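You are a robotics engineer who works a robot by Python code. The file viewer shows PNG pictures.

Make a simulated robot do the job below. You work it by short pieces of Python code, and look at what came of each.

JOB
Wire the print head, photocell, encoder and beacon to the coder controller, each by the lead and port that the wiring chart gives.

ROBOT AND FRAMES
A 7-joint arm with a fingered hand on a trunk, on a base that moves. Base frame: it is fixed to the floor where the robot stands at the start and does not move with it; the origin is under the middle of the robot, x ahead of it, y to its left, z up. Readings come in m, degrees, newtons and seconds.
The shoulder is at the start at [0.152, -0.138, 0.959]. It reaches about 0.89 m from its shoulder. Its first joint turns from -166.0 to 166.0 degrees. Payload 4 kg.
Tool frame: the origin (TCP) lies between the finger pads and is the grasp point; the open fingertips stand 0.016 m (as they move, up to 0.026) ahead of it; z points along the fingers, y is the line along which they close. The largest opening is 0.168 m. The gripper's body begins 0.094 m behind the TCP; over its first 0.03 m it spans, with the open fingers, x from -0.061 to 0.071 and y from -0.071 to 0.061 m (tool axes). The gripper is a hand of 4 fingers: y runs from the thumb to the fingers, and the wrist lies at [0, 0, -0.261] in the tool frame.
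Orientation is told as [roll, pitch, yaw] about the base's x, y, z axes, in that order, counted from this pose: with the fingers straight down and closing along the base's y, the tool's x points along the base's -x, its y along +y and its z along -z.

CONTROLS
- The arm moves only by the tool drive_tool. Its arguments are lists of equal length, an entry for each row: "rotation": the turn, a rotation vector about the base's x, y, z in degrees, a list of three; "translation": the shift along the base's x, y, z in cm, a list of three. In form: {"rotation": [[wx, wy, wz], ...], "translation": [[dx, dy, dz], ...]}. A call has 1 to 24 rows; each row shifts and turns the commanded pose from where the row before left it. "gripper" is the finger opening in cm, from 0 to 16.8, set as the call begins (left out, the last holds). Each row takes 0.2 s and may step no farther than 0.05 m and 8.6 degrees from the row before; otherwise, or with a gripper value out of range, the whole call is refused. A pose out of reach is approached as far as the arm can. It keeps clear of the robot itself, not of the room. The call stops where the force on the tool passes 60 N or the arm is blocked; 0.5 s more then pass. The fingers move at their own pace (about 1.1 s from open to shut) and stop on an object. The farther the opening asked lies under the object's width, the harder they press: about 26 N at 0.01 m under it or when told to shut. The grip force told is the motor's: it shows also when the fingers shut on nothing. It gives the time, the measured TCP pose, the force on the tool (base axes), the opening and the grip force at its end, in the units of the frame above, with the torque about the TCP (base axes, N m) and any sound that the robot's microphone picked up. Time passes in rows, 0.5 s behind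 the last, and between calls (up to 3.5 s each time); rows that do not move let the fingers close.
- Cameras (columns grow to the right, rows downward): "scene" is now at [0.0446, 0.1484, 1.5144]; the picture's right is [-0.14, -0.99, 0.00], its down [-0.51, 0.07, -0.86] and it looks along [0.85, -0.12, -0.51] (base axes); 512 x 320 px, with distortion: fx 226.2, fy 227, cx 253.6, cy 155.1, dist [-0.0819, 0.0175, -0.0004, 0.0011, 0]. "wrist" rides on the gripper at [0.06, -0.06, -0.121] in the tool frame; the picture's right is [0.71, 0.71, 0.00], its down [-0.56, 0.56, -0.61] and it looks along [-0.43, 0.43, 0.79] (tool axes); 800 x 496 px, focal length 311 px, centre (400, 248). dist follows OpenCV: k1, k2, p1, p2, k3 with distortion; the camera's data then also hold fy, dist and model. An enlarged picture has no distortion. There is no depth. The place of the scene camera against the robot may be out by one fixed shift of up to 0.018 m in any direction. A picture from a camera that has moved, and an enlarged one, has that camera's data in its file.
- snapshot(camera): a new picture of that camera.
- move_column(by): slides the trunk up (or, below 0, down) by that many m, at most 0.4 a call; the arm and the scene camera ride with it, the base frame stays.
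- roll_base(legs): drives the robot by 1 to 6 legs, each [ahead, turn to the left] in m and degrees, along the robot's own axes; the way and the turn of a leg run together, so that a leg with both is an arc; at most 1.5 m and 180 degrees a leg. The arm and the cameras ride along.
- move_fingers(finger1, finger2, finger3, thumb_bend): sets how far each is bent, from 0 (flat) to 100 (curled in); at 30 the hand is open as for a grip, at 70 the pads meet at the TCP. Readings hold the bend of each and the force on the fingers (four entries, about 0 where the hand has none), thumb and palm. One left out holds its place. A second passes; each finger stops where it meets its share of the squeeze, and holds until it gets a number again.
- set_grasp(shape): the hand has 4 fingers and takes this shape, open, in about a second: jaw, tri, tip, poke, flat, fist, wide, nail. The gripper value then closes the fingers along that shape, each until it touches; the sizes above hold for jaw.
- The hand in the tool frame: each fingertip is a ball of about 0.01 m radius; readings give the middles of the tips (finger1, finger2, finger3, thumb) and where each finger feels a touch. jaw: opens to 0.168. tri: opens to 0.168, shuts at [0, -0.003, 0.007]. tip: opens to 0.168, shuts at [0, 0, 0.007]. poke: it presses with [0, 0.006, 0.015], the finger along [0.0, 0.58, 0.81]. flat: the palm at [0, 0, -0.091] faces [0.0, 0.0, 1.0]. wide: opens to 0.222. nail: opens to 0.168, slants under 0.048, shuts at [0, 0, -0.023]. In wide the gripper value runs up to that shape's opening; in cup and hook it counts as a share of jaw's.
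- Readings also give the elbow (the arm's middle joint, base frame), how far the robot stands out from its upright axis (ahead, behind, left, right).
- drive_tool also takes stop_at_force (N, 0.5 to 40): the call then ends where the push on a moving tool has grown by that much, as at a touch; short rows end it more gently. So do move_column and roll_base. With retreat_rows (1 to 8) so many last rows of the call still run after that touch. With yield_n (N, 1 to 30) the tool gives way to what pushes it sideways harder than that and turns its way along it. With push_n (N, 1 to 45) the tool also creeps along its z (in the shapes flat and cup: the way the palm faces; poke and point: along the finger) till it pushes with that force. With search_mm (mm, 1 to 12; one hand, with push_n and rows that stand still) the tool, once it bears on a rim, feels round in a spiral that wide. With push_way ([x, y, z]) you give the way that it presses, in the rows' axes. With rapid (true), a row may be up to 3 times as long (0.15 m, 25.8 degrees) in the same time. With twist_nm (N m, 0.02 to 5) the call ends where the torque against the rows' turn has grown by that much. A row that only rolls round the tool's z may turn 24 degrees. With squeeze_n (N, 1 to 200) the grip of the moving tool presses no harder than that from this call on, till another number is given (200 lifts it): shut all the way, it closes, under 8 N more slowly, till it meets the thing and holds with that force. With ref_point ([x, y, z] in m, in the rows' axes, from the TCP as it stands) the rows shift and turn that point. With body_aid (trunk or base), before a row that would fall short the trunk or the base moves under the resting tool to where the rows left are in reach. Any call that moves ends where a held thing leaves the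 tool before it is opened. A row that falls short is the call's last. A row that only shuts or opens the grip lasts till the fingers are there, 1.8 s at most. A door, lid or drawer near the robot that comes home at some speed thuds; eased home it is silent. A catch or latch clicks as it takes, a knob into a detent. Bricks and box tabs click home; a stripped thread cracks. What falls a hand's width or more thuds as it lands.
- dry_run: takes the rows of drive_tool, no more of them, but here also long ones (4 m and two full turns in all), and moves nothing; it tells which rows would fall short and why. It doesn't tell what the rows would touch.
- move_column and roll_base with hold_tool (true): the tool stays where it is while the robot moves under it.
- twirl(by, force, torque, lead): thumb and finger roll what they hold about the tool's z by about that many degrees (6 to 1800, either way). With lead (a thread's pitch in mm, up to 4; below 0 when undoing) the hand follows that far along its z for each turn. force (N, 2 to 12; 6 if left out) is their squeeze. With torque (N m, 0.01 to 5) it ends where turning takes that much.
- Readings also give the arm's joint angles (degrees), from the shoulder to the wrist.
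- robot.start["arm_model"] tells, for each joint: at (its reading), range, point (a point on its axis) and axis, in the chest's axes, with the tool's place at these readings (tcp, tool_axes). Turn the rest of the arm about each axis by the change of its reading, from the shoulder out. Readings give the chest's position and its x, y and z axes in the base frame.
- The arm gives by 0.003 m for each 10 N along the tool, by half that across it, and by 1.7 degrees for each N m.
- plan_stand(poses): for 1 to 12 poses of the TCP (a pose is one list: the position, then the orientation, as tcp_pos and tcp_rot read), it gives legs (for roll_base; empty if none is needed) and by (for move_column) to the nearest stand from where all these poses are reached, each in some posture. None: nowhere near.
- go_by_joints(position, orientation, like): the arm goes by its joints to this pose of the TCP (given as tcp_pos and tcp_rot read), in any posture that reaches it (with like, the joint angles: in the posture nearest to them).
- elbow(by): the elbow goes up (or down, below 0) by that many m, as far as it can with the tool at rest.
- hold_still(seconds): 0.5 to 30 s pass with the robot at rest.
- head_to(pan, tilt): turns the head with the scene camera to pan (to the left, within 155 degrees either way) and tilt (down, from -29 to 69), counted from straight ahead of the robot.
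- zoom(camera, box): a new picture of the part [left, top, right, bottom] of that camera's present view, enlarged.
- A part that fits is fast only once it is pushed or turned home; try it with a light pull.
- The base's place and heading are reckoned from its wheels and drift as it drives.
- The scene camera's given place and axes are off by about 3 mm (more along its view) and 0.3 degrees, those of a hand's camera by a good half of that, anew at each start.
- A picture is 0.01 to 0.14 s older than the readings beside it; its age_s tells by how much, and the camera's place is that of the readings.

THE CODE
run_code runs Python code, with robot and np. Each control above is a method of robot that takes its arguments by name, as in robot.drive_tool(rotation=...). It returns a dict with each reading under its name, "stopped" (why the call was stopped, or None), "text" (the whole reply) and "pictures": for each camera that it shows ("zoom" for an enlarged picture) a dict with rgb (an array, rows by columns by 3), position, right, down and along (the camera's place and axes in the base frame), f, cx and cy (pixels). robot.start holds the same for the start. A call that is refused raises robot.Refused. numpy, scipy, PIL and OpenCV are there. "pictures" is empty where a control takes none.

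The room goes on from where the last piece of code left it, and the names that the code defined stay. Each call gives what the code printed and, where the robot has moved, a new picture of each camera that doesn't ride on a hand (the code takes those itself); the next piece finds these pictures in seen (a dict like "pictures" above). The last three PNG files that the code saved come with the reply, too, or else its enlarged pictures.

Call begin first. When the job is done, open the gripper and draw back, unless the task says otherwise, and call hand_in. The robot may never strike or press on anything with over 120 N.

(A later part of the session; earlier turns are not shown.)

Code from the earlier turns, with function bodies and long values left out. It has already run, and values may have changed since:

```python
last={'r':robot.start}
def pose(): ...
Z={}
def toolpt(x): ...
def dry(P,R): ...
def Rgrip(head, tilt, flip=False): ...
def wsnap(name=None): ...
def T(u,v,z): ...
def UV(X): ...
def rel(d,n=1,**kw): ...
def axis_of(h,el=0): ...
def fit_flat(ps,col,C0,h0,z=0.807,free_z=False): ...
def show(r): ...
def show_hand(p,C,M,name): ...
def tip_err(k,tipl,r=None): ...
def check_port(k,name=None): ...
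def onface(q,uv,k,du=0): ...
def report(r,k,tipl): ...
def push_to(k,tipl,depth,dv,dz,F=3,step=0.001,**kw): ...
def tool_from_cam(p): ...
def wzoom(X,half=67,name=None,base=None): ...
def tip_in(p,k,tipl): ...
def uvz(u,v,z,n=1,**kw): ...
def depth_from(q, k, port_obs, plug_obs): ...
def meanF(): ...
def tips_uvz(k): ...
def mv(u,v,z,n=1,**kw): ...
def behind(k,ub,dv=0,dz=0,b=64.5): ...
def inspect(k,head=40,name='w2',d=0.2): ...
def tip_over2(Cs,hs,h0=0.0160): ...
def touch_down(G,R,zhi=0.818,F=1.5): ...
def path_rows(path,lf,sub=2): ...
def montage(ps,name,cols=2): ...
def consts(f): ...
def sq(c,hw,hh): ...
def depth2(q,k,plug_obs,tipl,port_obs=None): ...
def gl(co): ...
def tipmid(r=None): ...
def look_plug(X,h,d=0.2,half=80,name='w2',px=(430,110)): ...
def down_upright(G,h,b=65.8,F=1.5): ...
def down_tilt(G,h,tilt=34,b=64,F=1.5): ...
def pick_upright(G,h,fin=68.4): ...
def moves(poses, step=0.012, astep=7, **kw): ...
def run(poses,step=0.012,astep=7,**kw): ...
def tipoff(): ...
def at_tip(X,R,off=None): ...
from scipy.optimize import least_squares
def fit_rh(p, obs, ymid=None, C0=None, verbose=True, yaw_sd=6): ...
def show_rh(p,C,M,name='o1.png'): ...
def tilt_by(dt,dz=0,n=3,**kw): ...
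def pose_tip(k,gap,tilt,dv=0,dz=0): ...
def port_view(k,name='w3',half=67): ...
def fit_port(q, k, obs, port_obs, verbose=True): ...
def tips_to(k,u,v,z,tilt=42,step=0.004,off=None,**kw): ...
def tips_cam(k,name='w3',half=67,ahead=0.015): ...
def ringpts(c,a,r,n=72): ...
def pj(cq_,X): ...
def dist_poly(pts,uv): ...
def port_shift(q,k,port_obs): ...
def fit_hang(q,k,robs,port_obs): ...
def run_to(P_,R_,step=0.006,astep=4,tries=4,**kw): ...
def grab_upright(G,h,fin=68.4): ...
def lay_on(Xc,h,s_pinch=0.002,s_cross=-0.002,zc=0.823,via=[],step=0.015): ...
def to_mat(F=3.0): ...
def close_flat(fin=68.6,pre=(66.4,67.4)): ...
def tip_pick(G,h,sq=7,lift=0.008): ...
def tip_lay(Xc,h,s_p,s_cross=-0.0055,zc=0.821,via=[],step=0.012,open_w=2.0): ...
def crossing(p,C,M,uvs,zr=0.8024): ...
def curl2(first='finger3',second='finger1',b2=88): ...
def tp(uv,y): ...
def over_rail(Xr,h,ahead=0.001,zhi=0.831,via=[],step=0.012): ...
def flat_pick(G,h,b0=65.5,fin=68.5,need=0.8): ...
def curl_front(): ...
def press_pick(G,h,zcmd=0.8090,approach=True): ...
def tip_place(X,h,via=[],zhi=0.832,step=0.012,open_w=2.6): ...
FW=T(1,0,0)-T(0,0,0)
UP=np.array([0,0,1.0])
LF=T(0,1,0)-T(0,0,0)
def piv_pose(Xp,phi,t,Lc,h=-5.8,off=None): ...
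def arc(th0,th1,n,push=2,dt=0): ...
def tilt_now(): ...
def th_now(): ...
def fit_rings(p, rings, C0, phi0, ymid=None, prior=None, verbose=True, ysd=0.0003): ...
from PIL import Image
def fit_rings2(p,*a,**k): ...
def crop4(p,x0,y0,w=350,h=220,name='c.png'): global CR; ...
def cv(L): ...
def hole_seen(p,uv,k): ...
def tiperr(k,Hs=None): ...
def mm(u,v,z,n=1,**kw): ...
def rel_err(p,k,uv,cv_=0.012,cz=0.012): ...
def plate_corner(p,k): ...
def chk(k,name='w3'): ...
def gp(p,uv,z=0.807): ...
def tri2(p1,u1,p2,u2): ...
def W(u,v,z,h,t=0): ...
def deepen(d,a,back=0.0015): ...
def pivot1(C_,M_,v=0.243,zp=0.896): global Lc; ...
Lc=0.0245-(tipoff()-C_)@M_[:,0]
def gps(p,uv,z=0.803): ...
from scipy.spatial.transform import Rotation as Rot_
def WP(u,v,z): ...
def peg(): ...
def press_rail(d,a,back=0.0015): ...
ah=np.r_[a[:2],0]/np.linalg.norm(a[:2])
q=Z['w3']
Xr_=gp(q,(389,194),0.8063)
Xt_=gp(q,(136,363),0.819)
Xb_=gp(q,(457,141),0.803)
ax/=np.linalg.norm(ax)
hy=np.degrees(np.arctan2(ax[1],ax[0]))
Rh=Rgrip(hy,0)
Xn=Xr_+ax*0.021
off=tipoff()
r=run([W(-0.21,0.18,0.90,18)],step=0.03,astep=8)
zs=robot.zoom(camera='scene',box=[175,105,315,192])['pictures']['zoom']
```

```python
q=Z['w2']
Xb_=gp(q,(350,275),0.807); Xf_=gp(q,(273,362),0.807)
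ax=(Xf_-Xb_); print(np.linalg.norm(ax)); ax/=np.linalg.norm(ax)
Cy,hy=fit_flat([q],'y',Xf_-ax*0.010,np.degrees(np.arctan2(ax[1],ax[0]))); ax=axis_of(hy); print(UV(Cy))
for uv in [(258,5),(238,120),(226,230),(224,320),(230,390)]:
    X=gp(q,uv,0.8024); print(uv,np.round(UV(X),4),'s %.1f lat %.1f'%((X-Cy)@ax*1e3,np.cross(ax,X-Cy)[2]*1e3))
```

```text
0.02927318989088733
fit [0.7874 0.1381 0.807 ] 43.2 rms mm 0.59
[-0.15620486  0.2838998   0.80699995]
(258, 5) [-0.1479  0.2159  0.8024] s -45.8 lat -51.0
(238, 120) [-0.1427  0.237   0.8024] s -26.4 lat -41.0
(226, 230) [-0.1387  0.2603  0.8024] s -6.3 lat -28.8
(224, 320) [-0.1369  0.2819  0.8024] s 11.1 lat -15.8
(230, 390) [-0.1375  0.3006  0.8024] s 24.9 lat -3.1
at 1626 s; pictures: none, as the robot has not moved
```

```python
lat=np.cross(UP,ax)
G=Cy-ax*0.0065+lat*0.0015
Rh=Rgrip(hy,0)
r=run([(np.r_[G[:2],0.87],Rh)],step=0.02,astep=7,gripper=1.7,squeeze_n=10)
off=tipoff()
r=run([(at_tip(np.r_[G[:2],0.823],Rh,off),Rh)],step=0.012,astep=7,stop_at_force=4); print(r['stopped'],r['fingertips'])
Z['w3']=wzoom(np.r_[tipmid()[:2],0.808],100,'w3')
def flat_err(q,Cy,ax):
    P,R=q['tcp']; tm=P+R@tipoff(); e=tm-Cy
    print('tips at s %.1f lat %.1f z %.4f'%(e@ax*1e3,e@np.cross(UP,ax)*1e3,tm[2])); return e
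flat_err(Z['w3'],Cy,ax)
```

```text
None [[0.124, 0.0006, -0.0136], [-0.0003, 0.0178, 0.0059], [-0.124, -0.0001, -0.013], [0.0005, -0.0183, 0.0074]]
tips at s -5.8 lat 1.9 z 0.8199
at 1629 s; pictures: scene, w3.png
```

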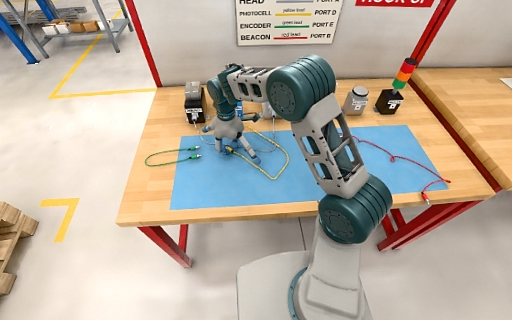

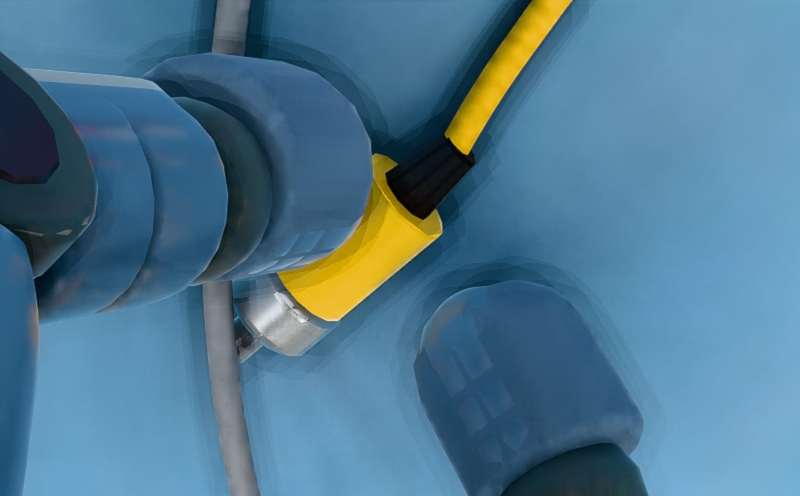

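```python
def flat_obs(q,ub,uf):
    Xb_=gp(q,ub,0.807); Xf_=gp(q,uf,0.807)
    ax=(Xf_-Xb_); L=np.linalg.norm(ax); ax/=L
    C=(Xf_-ax*0.010+Xb_+ax*0.020)/2
    print('L %.1f'%(L*1e3),'head %.1f'%np.degrees(np.arctan2(ax[1],ax[0])))
    e=flat_err(q,C,ax); return C,ax,e
C1,ax1,e=flat_obs(Z['w3'],(460,151),(308,292))
r=rel([0,0,-0.011],9,stop_at_force=2.5); show(r)
Z['w3']=wzoom(np.r_[tipmid()[:2],0.808],100,'w3')
```

```text
L 30.1 head 45.5
tips at s -6.6 lat 1.0 z 0.8199
t 1631.5 pos [0.7832, 0.1363, 0.8174] rot [0.1, -0.5, 43.5] F [-0.1, 0.1, 1.4] M [-0.02, -0.04, 0.05] w 0.0167 gf 0.1 stop stopped in row 9: the force on the tool changed by as much as was asked; the commanded pose now lies on the row's line, as far along as the tool got
 b 66.0 66.0 tips [0.0178, 0.0059] [-0.0183, 0.0074] ff 0.0 1.0 touch [[0.0047, -0.0174, 0.0175]] F [-0.1, 0.1, 1.4] z 0.8174
at 1632 s; pictures: scene, w3.png
```

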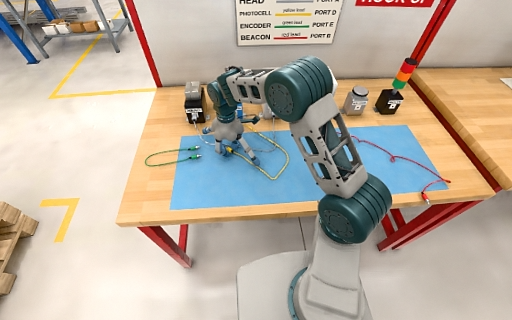

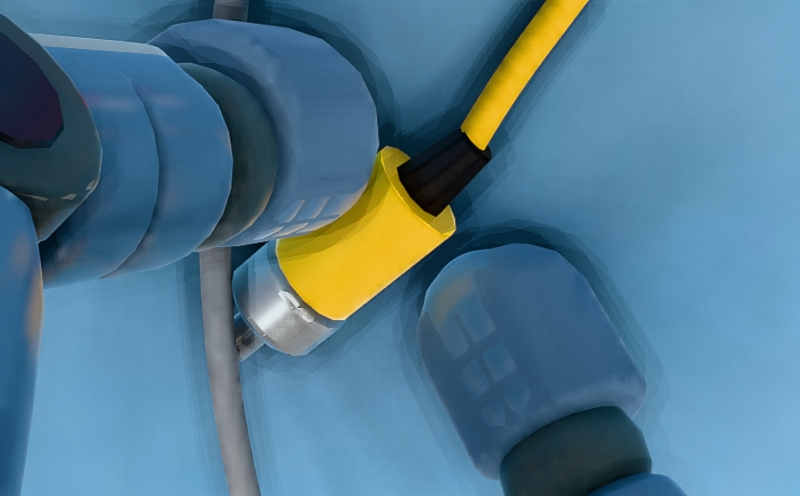

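```python
C1,ax1,e=flat_obs(Z['w3'],(476,142),(311,282))
r=robot.drive_tool(rotation=[[0,0,0]]*7,translation=[[0,0,0]]*7,gripper=0,squeeze_n=4,push_n=2); last['r']=r
show(r)
r=rel(-ax*0.016+UP*0.004,3); show(r)
r=rel(-ax*0.01+UP*0.02,2)
ra,rb_=T(-0.1479,0.2159,0.8024),T(-0.1427,0.237,0.8024)
dr=(rb_-ra)/np.linalg.norm(ra-rb_); hrail=np.degrees(np.arctan2(dr[1],dr[0])); print(hrail)
off=tipoff()
r=run([W(-0.175,0.205,0.835,hrail-34)],step=0.02,astep=8)
over_rail(ra,hrail-34)
Z['w2']=wzoom(tipmid()-UP*0.004,80,'w2')
```

```text
L 29.9 head 43.6
tips at s -4.8 lat 1.4 z 0.8106
 b 68.0 68.0 tips [0.0147, 0.0075] [-0.0125, 0.0068] ff 5.3 4.5 touch [[0.001, 0.0095, 0.0111], [-0.0001, -0.0071, 0.01]] F [0.0, -0.6, 2.9] z 0.8175
t 1634.5 pos [0.7721, 0.1231, 0.8219] rot [0.1, -0.6, 43.5] F [1.1, -0.5, 0.1] M [-0.01, -0.01, -0.01] w 0.008 gf 4.3 stop None
 b 68.0 68.0 tips [0.0147, 0.0075] [-0.0125, 0.0068] ff 3.4 3.3 touch [[-0.0002, 0.0074, 0.0101], [0.0, -0.0063, 0.0095]] F [1.1, -0.5, 0.1] z 0.8219
t 1635.2 pos [0.763, 0.1176, 0.8413] rot [0.1, -0.6, 43.5] F [0.3, -0.2, -0.7] M [-0.01, 0.01, 0.02] w 0.008 gf 4.7 stop None
70.45559436268422
 b 68.0 68.0 tips [0.0147, 0.0075] [-0.0125, 0.0068] ff 3.2 3.3 touch [[0.0006, 0.0067, 0.0102], [0.0001, -0.0062, 0.0099]] F [-0.4, 0.2, 0.9] z 0.826
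tips [0.789  0.0714 0.8188] aim [0.7897 0.0702 0.8024]
at 1638 s; pictures: scene, w2.png
```

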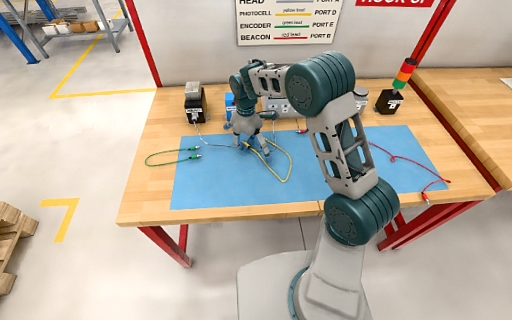

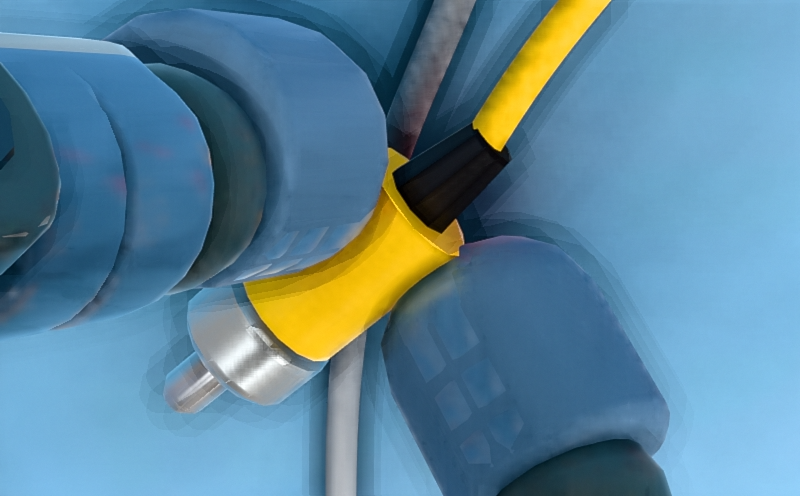

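```python
C_,M_=fit_rh(Z['w2'],[((184,392),0.0245),((492,144),-0.020)],yaw_sd=3)
s,n,a=crossing(Z['w2'],C_,M_,[(405,125),(343,420)])
sp=(tipoff()-C_)@M_[:,0]
print(tipoff(), Z['w2']['tcp'][0], pose()[0])
```

```text
res [ 0.2  0.1 -0.   0.1 -0.6 -0.8  1. ] C [-0.0054  0.0005  0.011 ] rel pitch -2.7 yaw -2.5 pinch at -4.8 mm, tips above axis 4.1 mm
crossing at s=-7.8 mm, angle 37
[-0.0004   0.0011   0.00715] [0.79055735 0.07098247 0.82783647] [0.7893 0.0703 0.826 ]
at 1638 s; pictures: none, as the robot has not moved
```

```python
d=n*((s-(sp+0.0003))*(a@n)); print(d)
r=rel([d[0],d[1],0.8155-(Z['w2']['tcp'][0][2]+tipmid()[2]*0+pose()[0][2])/2+0.00715],3); print(tipmid())
Z['w2']=wzoom(tipmid()-UP*0.004,80,'w2')
```

```text
[-0.00187216  0.00063742 -0.        ]
t 1638.5 pos [0.7893, 0.0703, 0.8224] rot [-0.1, 0.2, 36.3] F [-0.1, 1.0, -0.8] M [0.01, 0.02, 0.02] w 0.008 gf 3.7 stop None
[0.78895842 0.07139849 0.81524674]
at 1639 s; pictures: scene, w2.png
```

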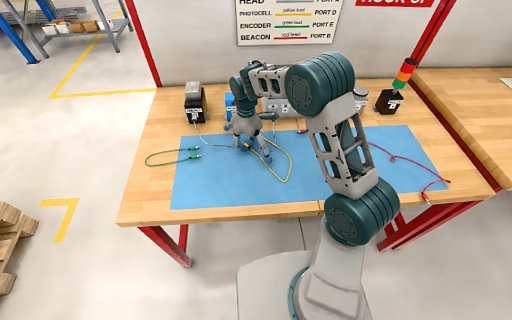

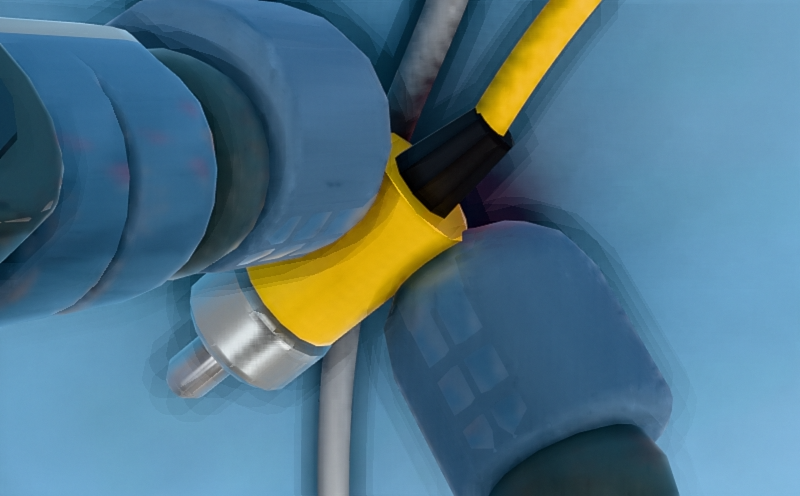

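```python
C_,M_=fit_rh(Z['w2'],[((187,377),0.0245),((494,128),-0.020)],yaw_sd=3)
s,n,a=crossing(Z['w2'],C_,M_,[(407,105),(336,420)])
sp=(tipoff()-C_)@M_[:,0]
def press2():
    r=robot.drive_tool(rotation=[[0,0,0]]*2,translation=[[0,0,0]]*2,squeeze_n=1.0); last['r']=r
    for i in range(4):
        r=rel([0,0,-0.003],5,squeeze_n=1.0,stop_at_force=8)
        show(r); print(tipmid(r))
        tz=max([t[2] for t in r['touch'] if t is not None]+[0])
        if r['force'][2]>7 or tz>0.0112 and tipmid(r)[2]<0.813: break
    Z['w3']=wzoom(tipmid(),67,'w3')
if abs(s-sp)<0.0022: press2()
```

```text
res [ 0.2  0.1 -0.   0.1 -0.6 -0.8  1.1] C [-0.0055  0.0005  0.0112] rel pitch -2.9 yaw -2.3 pinch at -4.9 mm, tips above axis 4.3 mm
crossing at s=-6.4 mm, angle 37
t 1640.5 pos [0.7884, 0.0701, 0.8207] rot [-0.1, 0.1, 36.3] F [-0.3, 0.3, 3.6] M [-0.01, -0.01, -0.01] w 0.0083 gf 0.6 stop None
 b 68.0 68.0 tips [0.0155, 0.0067] [-0.0135, 0.0068] ff 2.8 2.3 touch [[-0.0005, 0.0069, 0.01], [-0.0018, -0.0063, 0.0098]] F [-0.3, 0.3, 3.6] z 0.8207
[0.78756369 0.07071185 0.8139488 ]
t 1641.7 pos [0.7871, 0.0706, 0.8174] rot [-0.2, 0.0, 36.3] F [0.2, 1.3, 4.6] M [0.06, -0.01, -0.02] w 0.0086 gf 1.3 stop None
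 b 67.0 68.0 tips [0.0155, 0.0067] [-0.0135, 0.0068] ff 5.4 3.5 touch [[-0.0002, 0.0125, 0.0131], [-0.0013, -0.0087, 0.0109]] F [0.2, 1.3, 4.6] z 0.8174
[0.78628016 0.07120933 0.81064655]
at 1642 s; pictures: scene, w3.png
```

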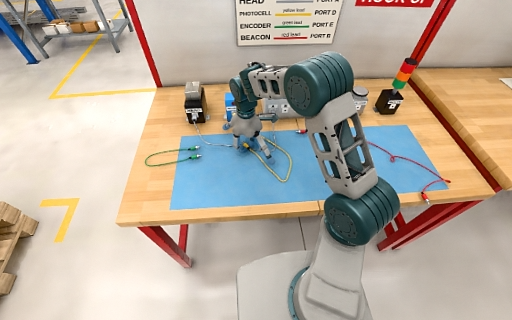

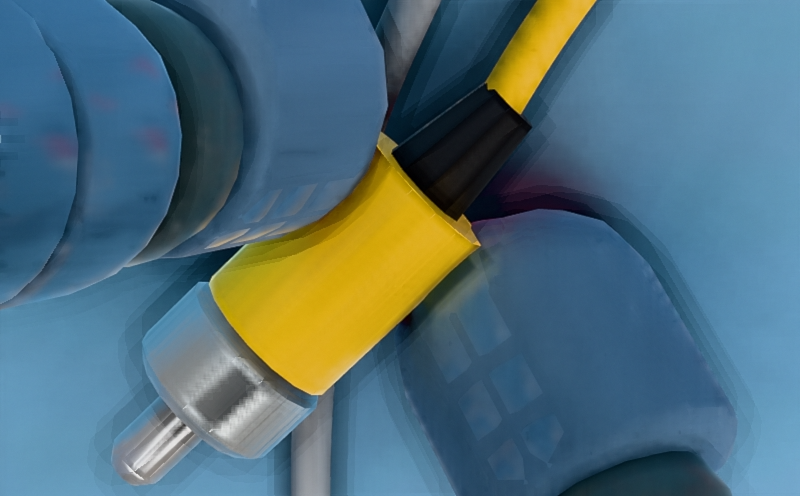

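```python
C_,M_=fit_rh(Z['w3'],[((138,459),0.0245),((509,105),-0.020)],yaw_sd=3)
s,n,a=crossing(Z['w3'],C_,M_,[(403,40),(311,460)])
show_rh(Z['w3'],C_,M_); print(tipoff())
```

```text
res [ 0.3 -0.  -0.2  0.2 -0.5 -1.   0.2] C [-0.0058  0.0004  0.0059] rel pitch -15.9 yaw -3.0 pinch at -6.1 mm, tips above axis 0.9 mm
crossing at s=-3.9 mm, angle 37
[0.0003  0.001   0.00675]
at 1642 s; pictures: o1.png
```

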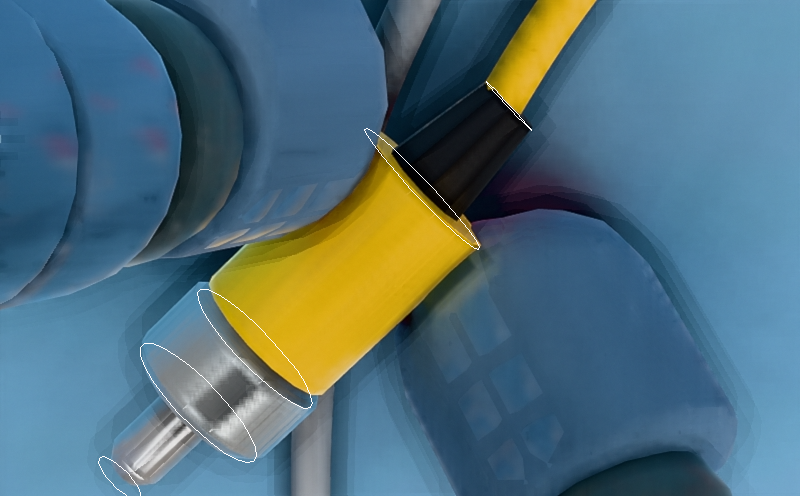

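```python
r=robot.drive_tool(rotation=[[0,0,0]]*3,translation=[[0,0,0]]*3,squeeze_n=6); last['r']=r
r=rel([0,0,0.018],5); show(r)
ts=[]
for i in range(3):
    r=robot.hold_still(seconds=0.5); last['r']=r; ts+=[t for t in r['touch'] if t is not None]
print(np.mean(ts,0), tipoff())
Z['w3']=wzoom(tipmid(),67,'w3')
```

```text
t 1644.8 pos [0.7881, 0.0689, 0.8357] rot [-0.2, 0.1, 36.2] F [0.2, 1.5, -0.5] M [0.02, 0.0, 0.01] w 0.0094 gf 6.1 stop None
 b 67.0 68.0 tips [0.0155, 0.0067] [-0.0126, 0.0071] ff 6.0 6.1 touch [[-0.0003, 0.0077, 0.0071], [-0.0002, -0.0066, 0.0077]] F [0.2, 1.5, -0.5] z 0.8357
[1.00000000e-04 1.06666667e-03 6.73333333e-03] [0.0005  0.00145 0.0069 ]
at 1646 s; pictures: scene, w3.png
```

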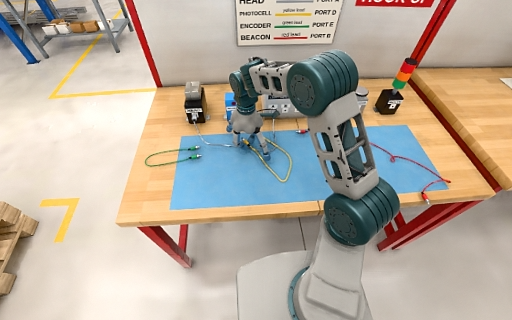

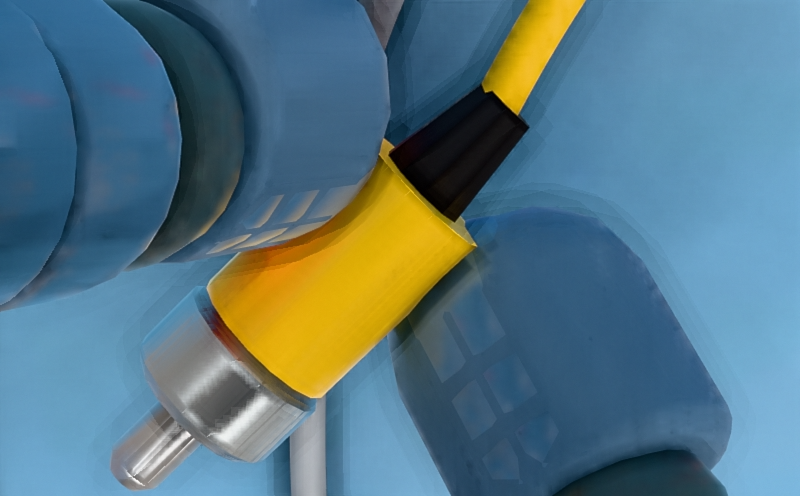

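```python
C_,M_=fit_rh(Z['w3'],[((136,463),0.0245),((507,107),-0.020)],yaw_sd=3)
off=tipoff()
r=run([W(-0.17,0.20,0.87,30),W(-0.19,0.16,0.92,-5.8)],step=0.025,astep=8,squeeze_n=8)
for i in range(4):
    r=robot.move_fingers(finger3=0); last['r']=r
    if r['bend'][2]<3: break
print(r['bend'],r['fingertips'])
zs=robot.zoom(camera='scene',box=[205,85,269,125])['pictures']['zoom']; Image.fromarray(zs['rgb']).save('s1.png')
p=wsnap()
```

```text
res [ 0.3 -0.1 -0.2  0.2 -0.6 -1.1  0.3] C [-0.006   0.0007  0.006 ] rel pitch -17.1 yaw -3.4 pinch at -6.5 mm, tips above axis 1.0 mm
[27.0, 68.0, 0.0, 68.0] [[0.0968, -0.0005, 0.0058], [0.0007, 0.0147, 0.0067], [-0.1258, 0.0001, -0.0146], [0.0, -0.0129, 0.0053]]
at 1651 s; pictures: scene, s1.png
```

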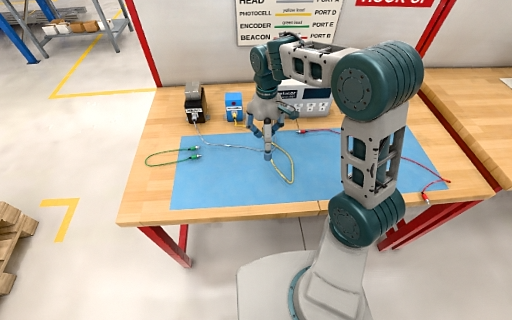

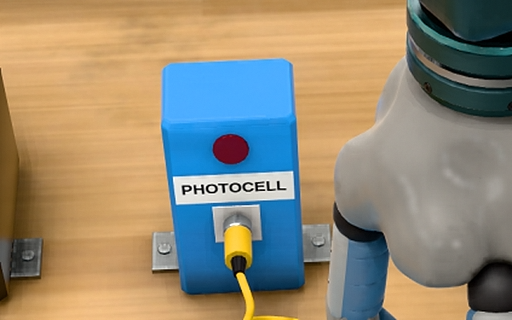

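```python
for uv in [(163,125),(296,119),(164,64),(290,59)]:
    print(uv,np.round(UV(gp(zs,uv,0.9135)),4))
print('lens',np.round(UV(hole_seen(zs,(231,149),'P')),4),'plate',np.round(UV(hole_seen(zs,(237,223),'P')),4),'top edge',np.round(UV(hole_seen(zs,(230,122),'P')),4))
Image.fromarray(p['rgb']).save('ws.png')
print([k for k in robot.start.keys()])
```

```text
(163, 125) [2.000e-04 2.917e-01 9.135e-01]
(296, 119) [2.000e-04 2.270e-01 9.135e-01]
(164, 64) [0.0482 0.2916 0.9135]
(290, 59) [0.0478 0.2283 0.9135]
lens [-2.000e-04  2.599e-01  8.973e-01] plate [-2.000e-04  2.602e-01  8.493e-01] top edge [-2.000e-04  2.592e-01  9.138e-01]
['stopped', 'text', 't', 'tcp_pos', 'tcp_rot', 'force', 'moment', 'gripper_width', 'grip_force', 'shape', 'bend', 'finger forces', 'fingertips', 'joint angles', 'elbow', 'trunk travel left (down, up)', 'robot x, y, heading', 'stands out', 'chest position', 'chest axes', 'head pan, tilt', 'pictures', 'arm_model']
at 1651 s; pictures: ws.png
```

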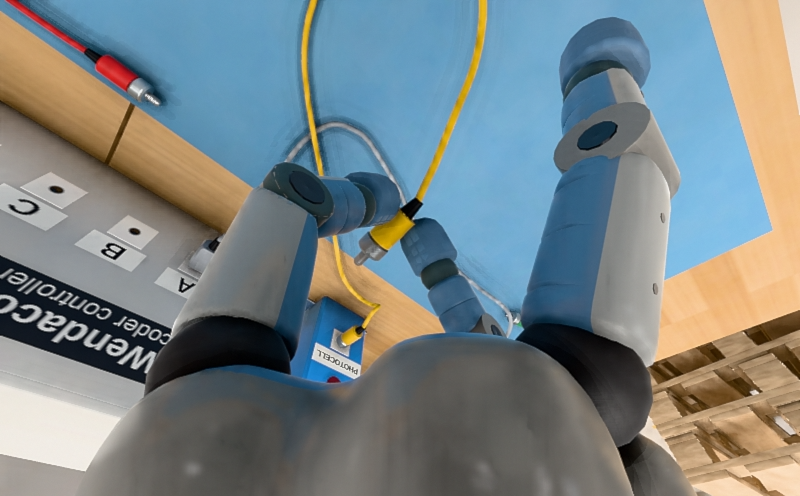

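```python
def phi_of(M): return np.degrees(np.arctan2(M[2,0],-M[0,0]))
def pivot_start(C_,M_,t0,v=0.243,zp=0.894):
    global Lc,off
    off=tipoff(); phi=phi_of(M_)
    Lc=0.0245-(off-C_)@M_[:,0]
    Xp=T(-0.009,v,zp)
    pa=piv_pose(Xp+UP*0.062-FW*0.08,phi,0,Lc,off=off); pb=piv_pose(Xp+UP*0.062,phi,t0,Lc,off=off); pc=piv_pose(Xp,phi,t0,Lc,off=off)
    r=run([pa,piv_pose(Xp+UP*0.062,phi,0,Lc,off=off),pb],step=0.025,astep=7)
    print(UV(tipmid()),UV(toolpt(np.array(r['fingertips'][2]))),tilt_now(),r['stopped'])
    assert UV(toolpt(np.array(r['fingertips'][2])))[0]>0.07
    r=run([pc],step=0.012,astep=5,stop_at_force=4)
    print(UV(tipmid()),UV(toolpt(np.array(r['fingertips'][2]))),r['force'],r['stopped'])
    assert r['stopped'] is None
    r=rel(FW*0.010,14,stop_at_force=2); print(UV(tipmid()))
    r=robot.drive_tool(rotation=[[0,0,0]]*3,translation=[[0,0,0]]*3,push_n=2,push_way=FW.tolist()); last['r']=r
    print(UV(tipmid()), r.get('mean force'))
    return phi-t0
th0=pivot_start(C_,M_,-22)
r=arc(th0,30,9,push=2)
show(r); print(UV(tipmid()), r['stopped'],tilt_now(),th_now())
Z['w4']=wzoom(tipmid(),67,'w4')
```

```text
NOTE out of reach, approached as far as the arm can: row 12 (row 12: the arm can't take that pose from this posture; short by 0.004 m and 5.0 degrees)
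[-0.04130716  0.2413567   0.95011395] [0.08549683 0.24027239 0.95282036] -8.400160049227683 None
NOTE out of reach, approached as far as the arm can: row 1 (row 1: the arm can't take that pose from this posture; short by 0.008 m and 2.0 degrees)
[-0.04291799  0.24071537  0.94673087] [0.08390461 0.23915131 0.94788638] [-0.3, 0.9, -0.2] None
t 1655.8 pos [0.8985, 0.082, 0.9526] rot [0.0, 9.0, -6.0] F [-0.8, -0.7, 0.0] M [-0.01, -0.02, 0.03] w 0.0832 gf 7.8 stop None
NOTE out of reach, approached as far as the arm can: row 4 (row 4: the arm can't take that pose from this posture; short by 0.003 m and 0.0 degrees)
[-0.0413357   0.24006825  0.94672862]
[-0.04140702  0.23879139  0.9453174 ] [0.1, 0.15, -0.28]
 b 68.0 68.0 tips [0.0147, 0.0067] [-0.0129, 0.0053] ff 7.8 7.8 touch [[0.0001, 0.0063, 0.0068], [0.0, -0.0056, 0.0069]] F [-0.5, -0.1, -0.2] z 0.9532
[-0.04206205  0.23833655  0.94731886] None -8.903235246711064 0.0
at 1658 s; pictures: scene, w4.png
```

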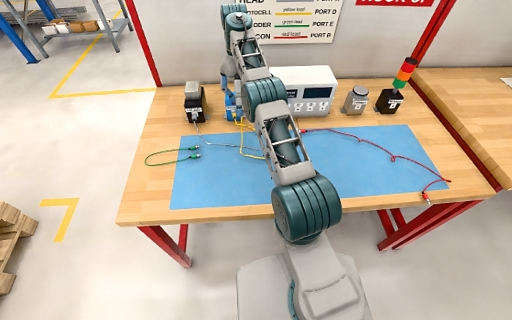

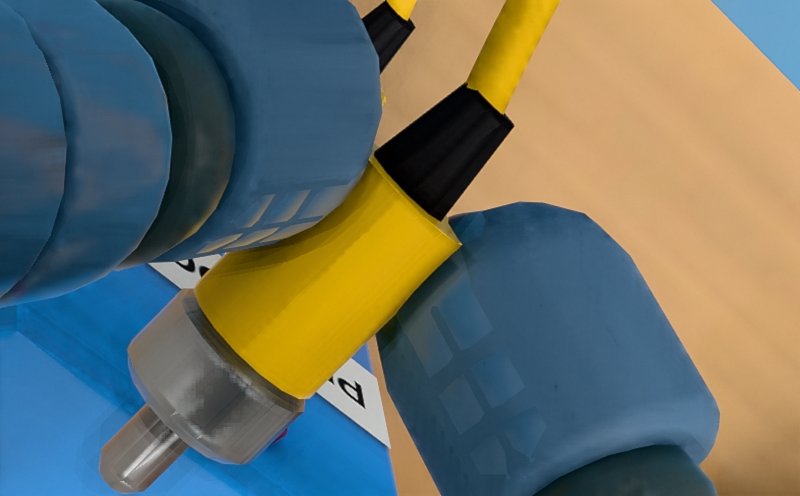

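```python
off=tipoff(); phi=phi_of(M_)
for t0 in (-7,-9,-11,-13):
    Pd,Rd=piv_pose(T(-0.002,0.238,0.897),phi,t0,Lc,off=off)
    print(t0); o=dry(Pd,Rd); print(o if o is not None else '')
print(last['r']['trunk travel left (down, up)'],last['r']['joint angles'])
```

```text
-7
every row is in reach
-9
every row is in reach
-11
would fall short: row 1, 2 (row 1: the arm can't take that pose from this posture; short by 0.009 m and 0.0 degrees; the last pose is in reach with the trunk moved by 0.05 m; with body_aid the robot looks for a place from which the rows are in reach)
-13
would fall short: row 1, 2 (row 1: the arm can't take that pose from this posture; short by 0.026 m and 2.0 degrees; no clear posture reaches the last pose from here; it does with the base 0.1 m ahead and 0.0 to the left; it does with the tool turned by [9.0, -12.0, -2.0] degrees about the base axes; with body_aid the robot looks for a place from which the rows are in reach)
[-0.523, 0.067] [-13.2, -0.5, 64.2, 14.1, 5.4, 110.6, -80.3]
at 1658 s; pictures: scene
```

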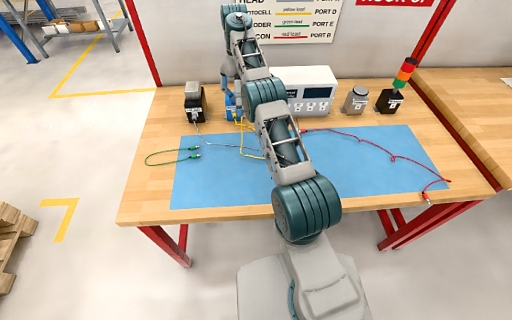

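```python
t0=-7
Xp=T(-0.010,0.240,0.887)
r=run([piv_pose(Xp+UP*0.055,phi,t0,Lc,off=off)],step=0.01,astep=3)
r=run([piv_pose(Xp,phi,t0,Lc,off=off)],step=0.012,astep=5,stop_at_force=4)
print(UV(tipmid()),UV(toolpt(np.array(r['fingertips'][2]))),r['force'],r['stopped'],r['joint angles'])
assert r['stopped'] is None and UV(tipmid())[2]<0.89
r=rel(FW*0.011,15,stop_at_force=2); print(UV(tipmid()))
r=robot.drive_tool(rotation=[[0,0,0]]*3,translation=[[0,0,0]]*3,push_n=2.6,push_way=FW.tolist()); last['r']=r
print(UV(tipmid()), r.get('mean force'))
r=arc(-10,25,12,push=2.6)
show(r); print(UV(tipmid()), r['stopped'],tilt_now(),th_now())
Z['w4']=wzoom(tipmid(),67,'w4')
```

```text
[-0.04142671  0.24212771  0.88308242] [0.08525601 0.24041727 0.88910876] [-1.4, 0.3, -0.5] None [-21.8, 5.6, 61.3, 33.2, 42.3, 92.8, -115.0]
t 1664.8 pos [0.9051, 0.0802, 0.8886] rot [-0.2, 6.9, -6.0] F [-1.6, 0.3, 0.4] M [0.05, 0.02, 0.01] w 0.0832 gf 7.6 stop stopped in row 13: the force on the tool changed by as much as was asked; the commanded pose now lies on the row's line, as far along as the tool got
[-0.03437404  0.23891058  0.88268242]
[-0.03434424  0.23861206  0.88228242] [-2.1, 0.3, -0.01]
 b 68.0 68.0 tips [0.0147, 0.0067] [-0.0129, 0.0053] ff 6.8 7.0 touch [[-0.0004, 0.0063, 0.0077], [0.0001, -0.0059, 0.0082]] F [-1.5, -0.7, 0.5] z 0.9058
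[-0.03097138  0.23894981  0.8998843 ] None -7.0009443871712085 21.349890554244794
at 1668 s; pictures: scene, w4.png
```

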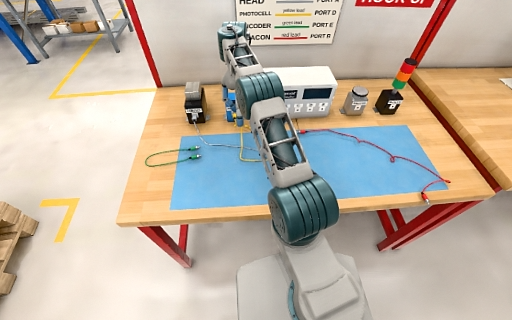

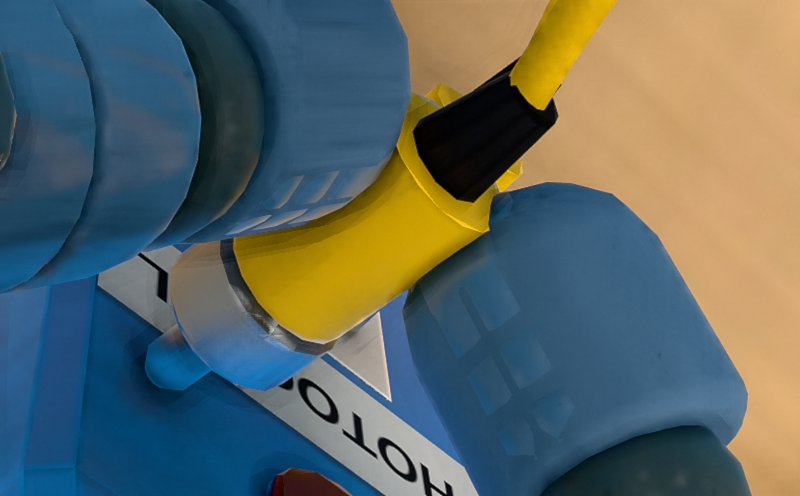

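```python
C_,M_=fit_rh(Z['w4'],[((170,363),0.0245),((534,103),-0.020)],yaw_sd=2)
print(UV(toolpt(C_+M_[:,0]*0.0245)))
Lc=0.0245-(tipoff()-C_)@M_[:,0]
r=arc(14,26,8,push=1.7,dt=12)
show(r); print(UV(tipmid()), r['stopped'],tilt_now(),th_now())
Z['w4']=wzoom(tipmid(),67,'w4')
```

```text
res [ 0.2  0.1 -0.1  0.  -0.4 -0.8  0.5] C [-0.0056  0.0005  0.0086] rel pitch 5.3 yaw -1.7 pinch at -6.2 mm, tips above axis 2.0 mm
[-0.00147797  0.23762457  0.89135789]
 b 68.0 68.0 tips [0.0147, 0.0062] [-0.0129, 0.0053] ff 6.5 6.9 touch [[0.0004, 0.007, 0.0087], [0.0002, -0.0061, 0.0082]] F [-1.8, -0.1, -0.5] z 0.9122
[-0.0289151   0.2396202   0.90646674] None 4.899970292867057 30.513635135220895
at 1670 s; pictures: scene, w4.png
```

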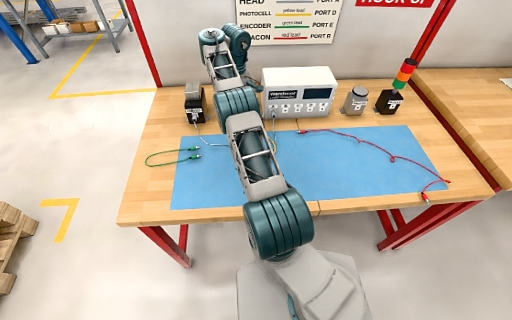

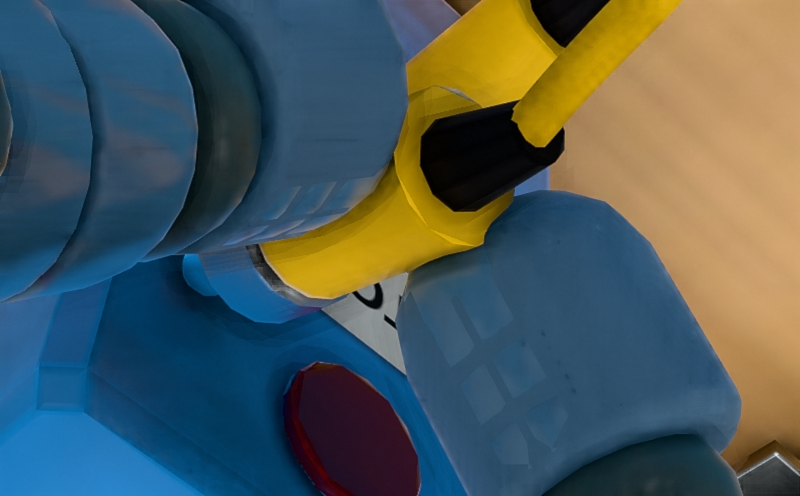

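```python
C_,M_=fit_rh(Z['w4'],[((205,270),0.0245),((537,134),-0.020)],yaw_sd=2)
show_rh(Z['w4'],C_,M_)
r=mm(-6,0,0,2); show(r)
Z['w5']=wzoom(tipmid(),67,'w5')
```

```text
res [ 0.3  0.2 -0.2  0.  -0.4 -1.2  1. ] C [-0.0033  0.0004  0.0116] rel pitch 25.6 yaw -2.4 pinch at -5.5 mm, tips above axis 3.8 mm
F uvz [ 0.4  0.4 -1.5] gf 7.1 ff [0.0, 6.9, 0.1, 0.0, 6.9, 0.0] None []
 b 68.0 68.0 tips [0.0147, 0.0062] [-0.0129, 0.0053] ff 6.9 6.9 touch [[0.0008, 0.007, 0.0085], [-0.0002, -0.0058, 0.0078]] F [0.4, 0.4, -1.5] z 0.9118
at 1671 s; pictures: scene, o1.png, w5.png
```

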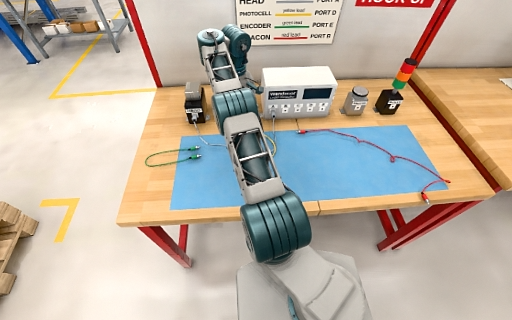

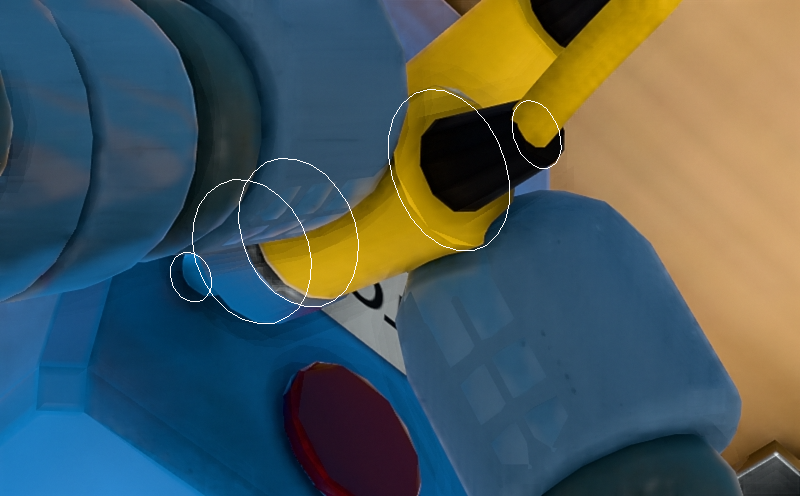

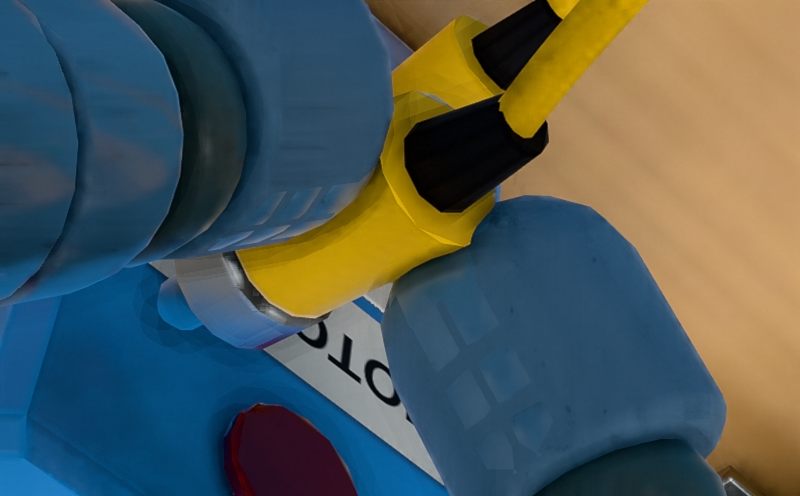

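```python
C_,M_=fit_rh(Z['w5'],[((181,303),0.0245),((523,126),-0.020)],yaw_sd=2)
off=tipoff()
r=run([W(-0.045,0.24,0.92,-5.8,6),W(-0.13,0.235,0.915,-5.8,6),W(-0.18,0.20,0.87,20,4),W(-0.165,0.20,0.842,hrail-34,4)],step=0.02,astep=6)
show(r)
r=robot.drive_tool(rotation=[[0,0,0]]*3,translation=[[0,0,0]]*3,gripper=0,squeeze_n=3); last['r']=r
print(r['bend'])
r=run([W(-0.150,0.214,0.828,hrail-34,4)],step=0.008,astep=6)
show(r); print(r['bend'],r['joint angles'])
Z['w2']=wzoom(tipmid()-UP*0.008,90,'w2')
```

```text
res [ 0.2  0.1 -0.1  0.  -0.4 -0.8  0.9] C [-0.0037  0.0005  0.011 ] rel pitch 19.8 yaw -1.7 pinch at -5.3 mm, tips above axis 3.7 mm
 b 68.0 68.0 tips [0.0147, 0.0062] [-0.0129, 0.0053] ff 6.8 6.8 touch [[0.0011, 0.0071, 0.008], [0.0006, -0.0065, 0.0083]] F [0.2, 0.7, 0.2] z 0.8488
[15.0, 68.0, 14.0, 68.0]
 b 68.0 68.0 tips [0.0152, 0.0065] [-0.0142, 0.0058] ff 2.8 2.8 touch [[0.0011, 0.0073, 0.0075], [-0.0003, -0.0066, 0.0075]] F [0.7, -0.5, -0.9] z 0.8364
[16.0, 68.0, 16.0, 68.0] [-96.6, 96.2, 83.2, 1.3, 38.8, 93.4, -169.5]
at 1677 s; pictures: scene, w2.png
```

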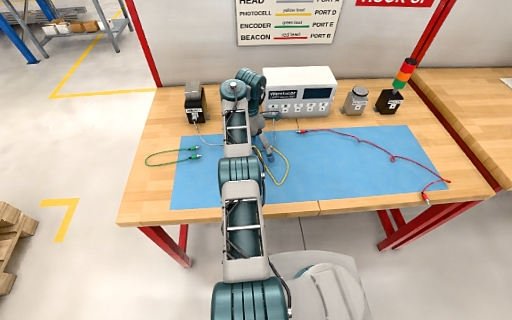

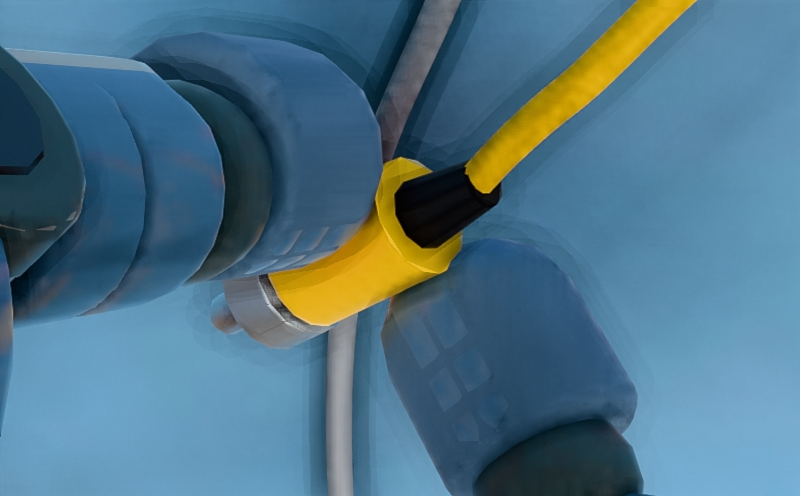

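```python
am=robot.start['arm_model']
for j in am['joints'] if 'joints' in am else am: print(j)
print({k:v for k,v in am.items() if k!='joints'} if isinstance(am,dict) else '')
r=last['r']; print(r['elbow'],r['chest position'],r['stands out'],r['trunk travel left (down, up)'])
```

```text
at
range
point
axis
slides
tcp
tool_axes
{'at': [56.16, -53.65, -9.54, 91.51, -0.06, 98.03, -92.46], 'range': [[-164.0, 164.0], [-135.0, 135.0], [-84.0, 118.0], [2.0, 147.0], [-84.0, 84.0], [-115.0, 115.0], [-172.0, 172.0]], 'point': [[0.06, 0.0, -0.1597], [0.1524, -0.1379, -0.0797], [0.1524, -0.1379, 0.0001], [0.1444, -0.1375, 0.2647], [0.3487, -0.1465, 0.3298], [0.4228, -0.1497, 0.3403], [0.4228, -0.1497, 0.2703]], 'axis': [[0.0, 0.0, -1.0], [0.0, 0.0, -1.0], [0.0439, 0.999, 0.0], [0.0439, 0.999, 0.0], [0.1395, -0.0062, -0.9902], [0.0429, 0.9991, -0.0002], [-0.0001, -0.0002, -1.0]], 'slides': [False, False, False, False, False, False, False], 'tcp': [0.4227, -0.1497, 0.0795], 'tool_axes': [[-1.0, 0.0, 0.0001], [0.0, 1.0, -0.0002], [-0.0001, -0.0002, -1.0]]}
[0.5151, 0.1236, 1.0329] [0.1957, -0.0164, 1.0388] [0.684, 0.26, 0.267, 0.267] [-0.523, 0.067]
at 1677 s; pictures: none, as the robot has not moved
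```

```python
r=rel([0,0,0.012],2)
r=robot.elbow(by=0.18); last['r']=r
print(r['stopped'],r['joint angles'],r['elbow'],r['tcp_pos'],r['tcp_rot']); show(r)
```

```text
t 1678.3 pos [0.7886, 0.0646, 0.8443] rot [0.1, -3.9, 36.4] F [-0.2, -0.1, -1.1] M [0.02, 0.02, -0.02] w 0.01 gf 3.6 stop None
None [-96.1, 96.3, 81.9, 1.9, 38.2, 94.3, -169.4] [0.5146, 0.1223, 1.0394] [0.7886, 0.0646, 0.8443] [0.1, -3.9, 36.4]
 b 68.0 68.0 tips [0.0152, 0.0065] [-0.0142, 0.0058] ff 2.9 2.8 touch [[0.0003, 0.0073, 0.008], [-0.0003, -0.0061, 0.0082]] F [0.5, 0.5, 0.0] z 0.8443
at 1679 s; pictures: scene
```

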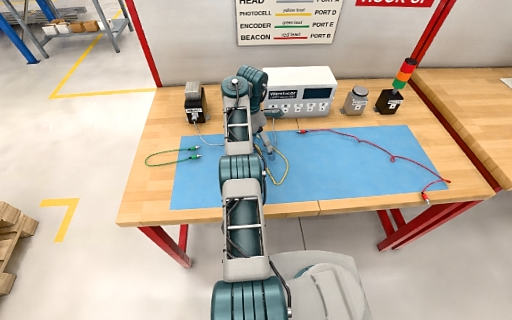

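```python
AT=np.array(am['at']); APT=np.array(am['point']); AAX=np.array(am['axis']); AAX/=np.linalg.norm(AAX,axis=1)[:,None]
def FK(q,r=None):
    r=r or last['r']
    Pc=np.array(am['tcp']); Rc_=np.array(am['tool_axes']).T
    for i in range(6,-1,-1):
        Q=Rot_.from_rotvec(AAX[i]*np.radians(q[i]-AT[i])).as_matrix()
        Pc=APT[i]+Q@(Pc-APT[i]); Rc_=Q@Rc_
    A=np.array(r['chest axes']).T
    return np.array(r['chest position'])+A@Pc, A@Rc_
q0=np.array(last['r']['joint angles']); P0,R0_=FK(q0); print(P0,pose()[0])
def IKn(Pd,Rd,qi,j4):
    def f(q):
        P,R=FK(q); return np.r_[(P-Pd)*1e3,Rot_.from_matrix(R@Rd.T).as_rotvec()*200,(q[3]-j4)*5,(q-qi)*0.002]
    return least_squares(f,qi).x
qs=[q0]
for j4 in (12,25,40,60,80,98):
    qn=IKn(P0,R0_,qs[-1],j4)
    dev=max(np.linalg.norm(FK(qs[-1]+(qn-qs[-1])*t)[0]-P0) for t in np.linspace(0,1,11))
    dz=min((FK(qs[-1]+(qn-qs[-1])*t)[0]-P0)[2] for t in np.linspace(0,1,11))
    print(np.round(qn,1),'dev %.1f mm dz %.1f'%(dev*1e3,dz*1e3)); qs.append(qn)
```

```text
[0.78889725 0.06401879 0.84495456] [0.7886 0.0646 0.8443]
[ -63.2   59.    76.6   12.   122.6   92.9 -249.5] dev 9.2 mm dz -1.5
[ -49.1   47.6   71.9   25.   165.2  100.1 -295. ] dev 6.3 mm dz -0.7
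[ -46.2   45.2   66.6   40.   172.3  109.6 -302.7] dev 1.4 mm dz 0.0
[ -37.8   34.6   59.5   60.   175.4  122.5 -304. ] dev 2.1 mm dz -0.0
[ -12.9   -0.5   52.4   79.9  177.3  136.3 -295.8] dev 6.3 mm dz -0.3
[ -12.9   -0.4   47.2   97.1  177.8  152.3 -296.6] dev 12.4 mm dz -2.3
at 1679 s; pictures: none, as the robot has not moved
```

```python
RG=np.array(am['range'])
def IKn(Pd,Rd,qi,idx,val):
    def f(q):
        P,R=FK(q); return np.r_[(P-Pd)*1e3,Rot_.from_matrix(R@Rd.T).as_rotvec()*200,(q[idx]-val)*5,(q-qi)*0.002]
    o=least_squares(f,np.clip(qi,RG[:,0]+0.01,RG[:,1]-0.01),bounds=(RG[:,0],RG[:,1])); return o.x,np.abs(o.fun[:7]).max()
def devi(qa,qb):
    Ps=[FK(qa+(qb-qa)*t) for t in np.linspace(0,1,21)]
    return max(np.linalg.norm(P-P0) for P,R in Ps)*1e3, min((P-P0)[2] for P,R in Ps)*1e3, max(np.degrees(np.linalg.norm(Rot_.from_matrix(R@R0_.T).as_rotvec())) for P,R in Ps)
for j4,g in [(30,[-45,45,70,30,0,80,-130]),(60,[-30,20,50,60,0,70,-120]),(95,[0,-20,33,95,0,52,-110])]:
    qn,e=IKn(P0,R0_,np.array(g,float),3,j4); print(np.round(qn,1),round(e,2),np.round(devi(q0,qn),1))
    if j4==30: qa=qn
    else: print('   from j4=30:',np.round(devi(qa,qn),1))
```

```text
[ -99.7  107.    67.4   30.   -16.8   79.6 -121.7] 0.0 [19.3 -0.1  3.4]
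[ -87.3   94.    51.2   60.    -7.3   66.1 -131. ] 0.0 [32.6  0.   5.5]
   from j4=30: [5.8 0.  0.6]
[  30.   -58.2   31.1   95.    -1.6   50.2 -101.7] 0.0 [147.6   0.    7.6]
   from j4=30: [143.    0.    1.9]
at 1679 s; pictures: none, as the robot has not moved
```

```python
r=rel([0,0,0.012],2)
r=robot.go_by_joints(position=list(r['tcp_pos']),orientation=list(r['tcp_rot']),like=[float(x) for x in qa]); last['r']=r
print(r['stopped'],r['joint angles'],r['elbow'],r['tcp_pos'],r['tcp_rot']); show(r)
r=robot.elbow(by=0.12); last['r']=r
print(r['stopped'],r['joint angles'],r['elbow'],r['tcp_pos'],r['tcp_rot']); show(r)
```

```text
t 1680.4 pos [0.7887, 0.0651, 0.8569] rot [0.1, -3.9, 36.4] F [-0.2, -0.9, -0.6] M [-0.03, 0.02, 0.0] w 0.0103 gf 3.2 stop None
Traceback (most recent call last):
  File "code341", line 2, in <module>
    r=robot.go_by_joints(position=list(r['tcp_pos']),orientation=list(r['tcp_rot']),like=[float(x) for x in qa]); last['r']=r
Refused: it found no way there; nothing moved
at 1681 s; pictures: scene
```

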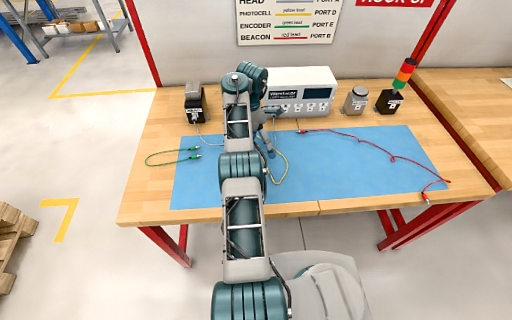

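```python
r=robot.move_column(by=-0.10,hold_tool=True); last['r']=r
print(r['stopped'],r['joint angles'],r['elbow'],r['tcp_pos'],r['tcp_rot']); show(r)
r=robot.elbow(by=0.12); last['r']=r
print(r['stopped'],r['joint angles'],r['elbow'],r['tcp_pos'],r['tcp_rot']); show(r)
```

```text
None [-89.5, 90.4, 58.4, 24.6, 32.6, 95.0, -164.5] [0.5104, 0.122, 1.0476] [0.7882, 0.0646, 0.859] [0.1, -3.9, 36.4]
 b 68.0 68.0 tips [0.0143, 0.0065] [-0.0142, 0.0058] ff 3.3 3.2 touch [[0.0015, 0.0069, 0.0071], [0.0003, -0.0062, 0.0076]] F [-1.4, -0.5, -0.2] z 0.859
None [-89.3, 89.5, 59.5, 24.0, 38.0, 94.5, -169.3] [0.5157, 0.1207, 1.0516] [0.7886, 0.0652, 0.8574] [0.1, -4.0, 36.5]
 b 68.0 68.0 tips [0.0143, 0.0065] [-0.0142, 0.0058] ff 3.3 3.3 touch [[0.0009, 0.0075, 0.0077], [-0.0001, -0.006, 0.0081]] F [0.8, -0.7, 0.3] z 0.8574
at 1683 s; pictures: scene
```

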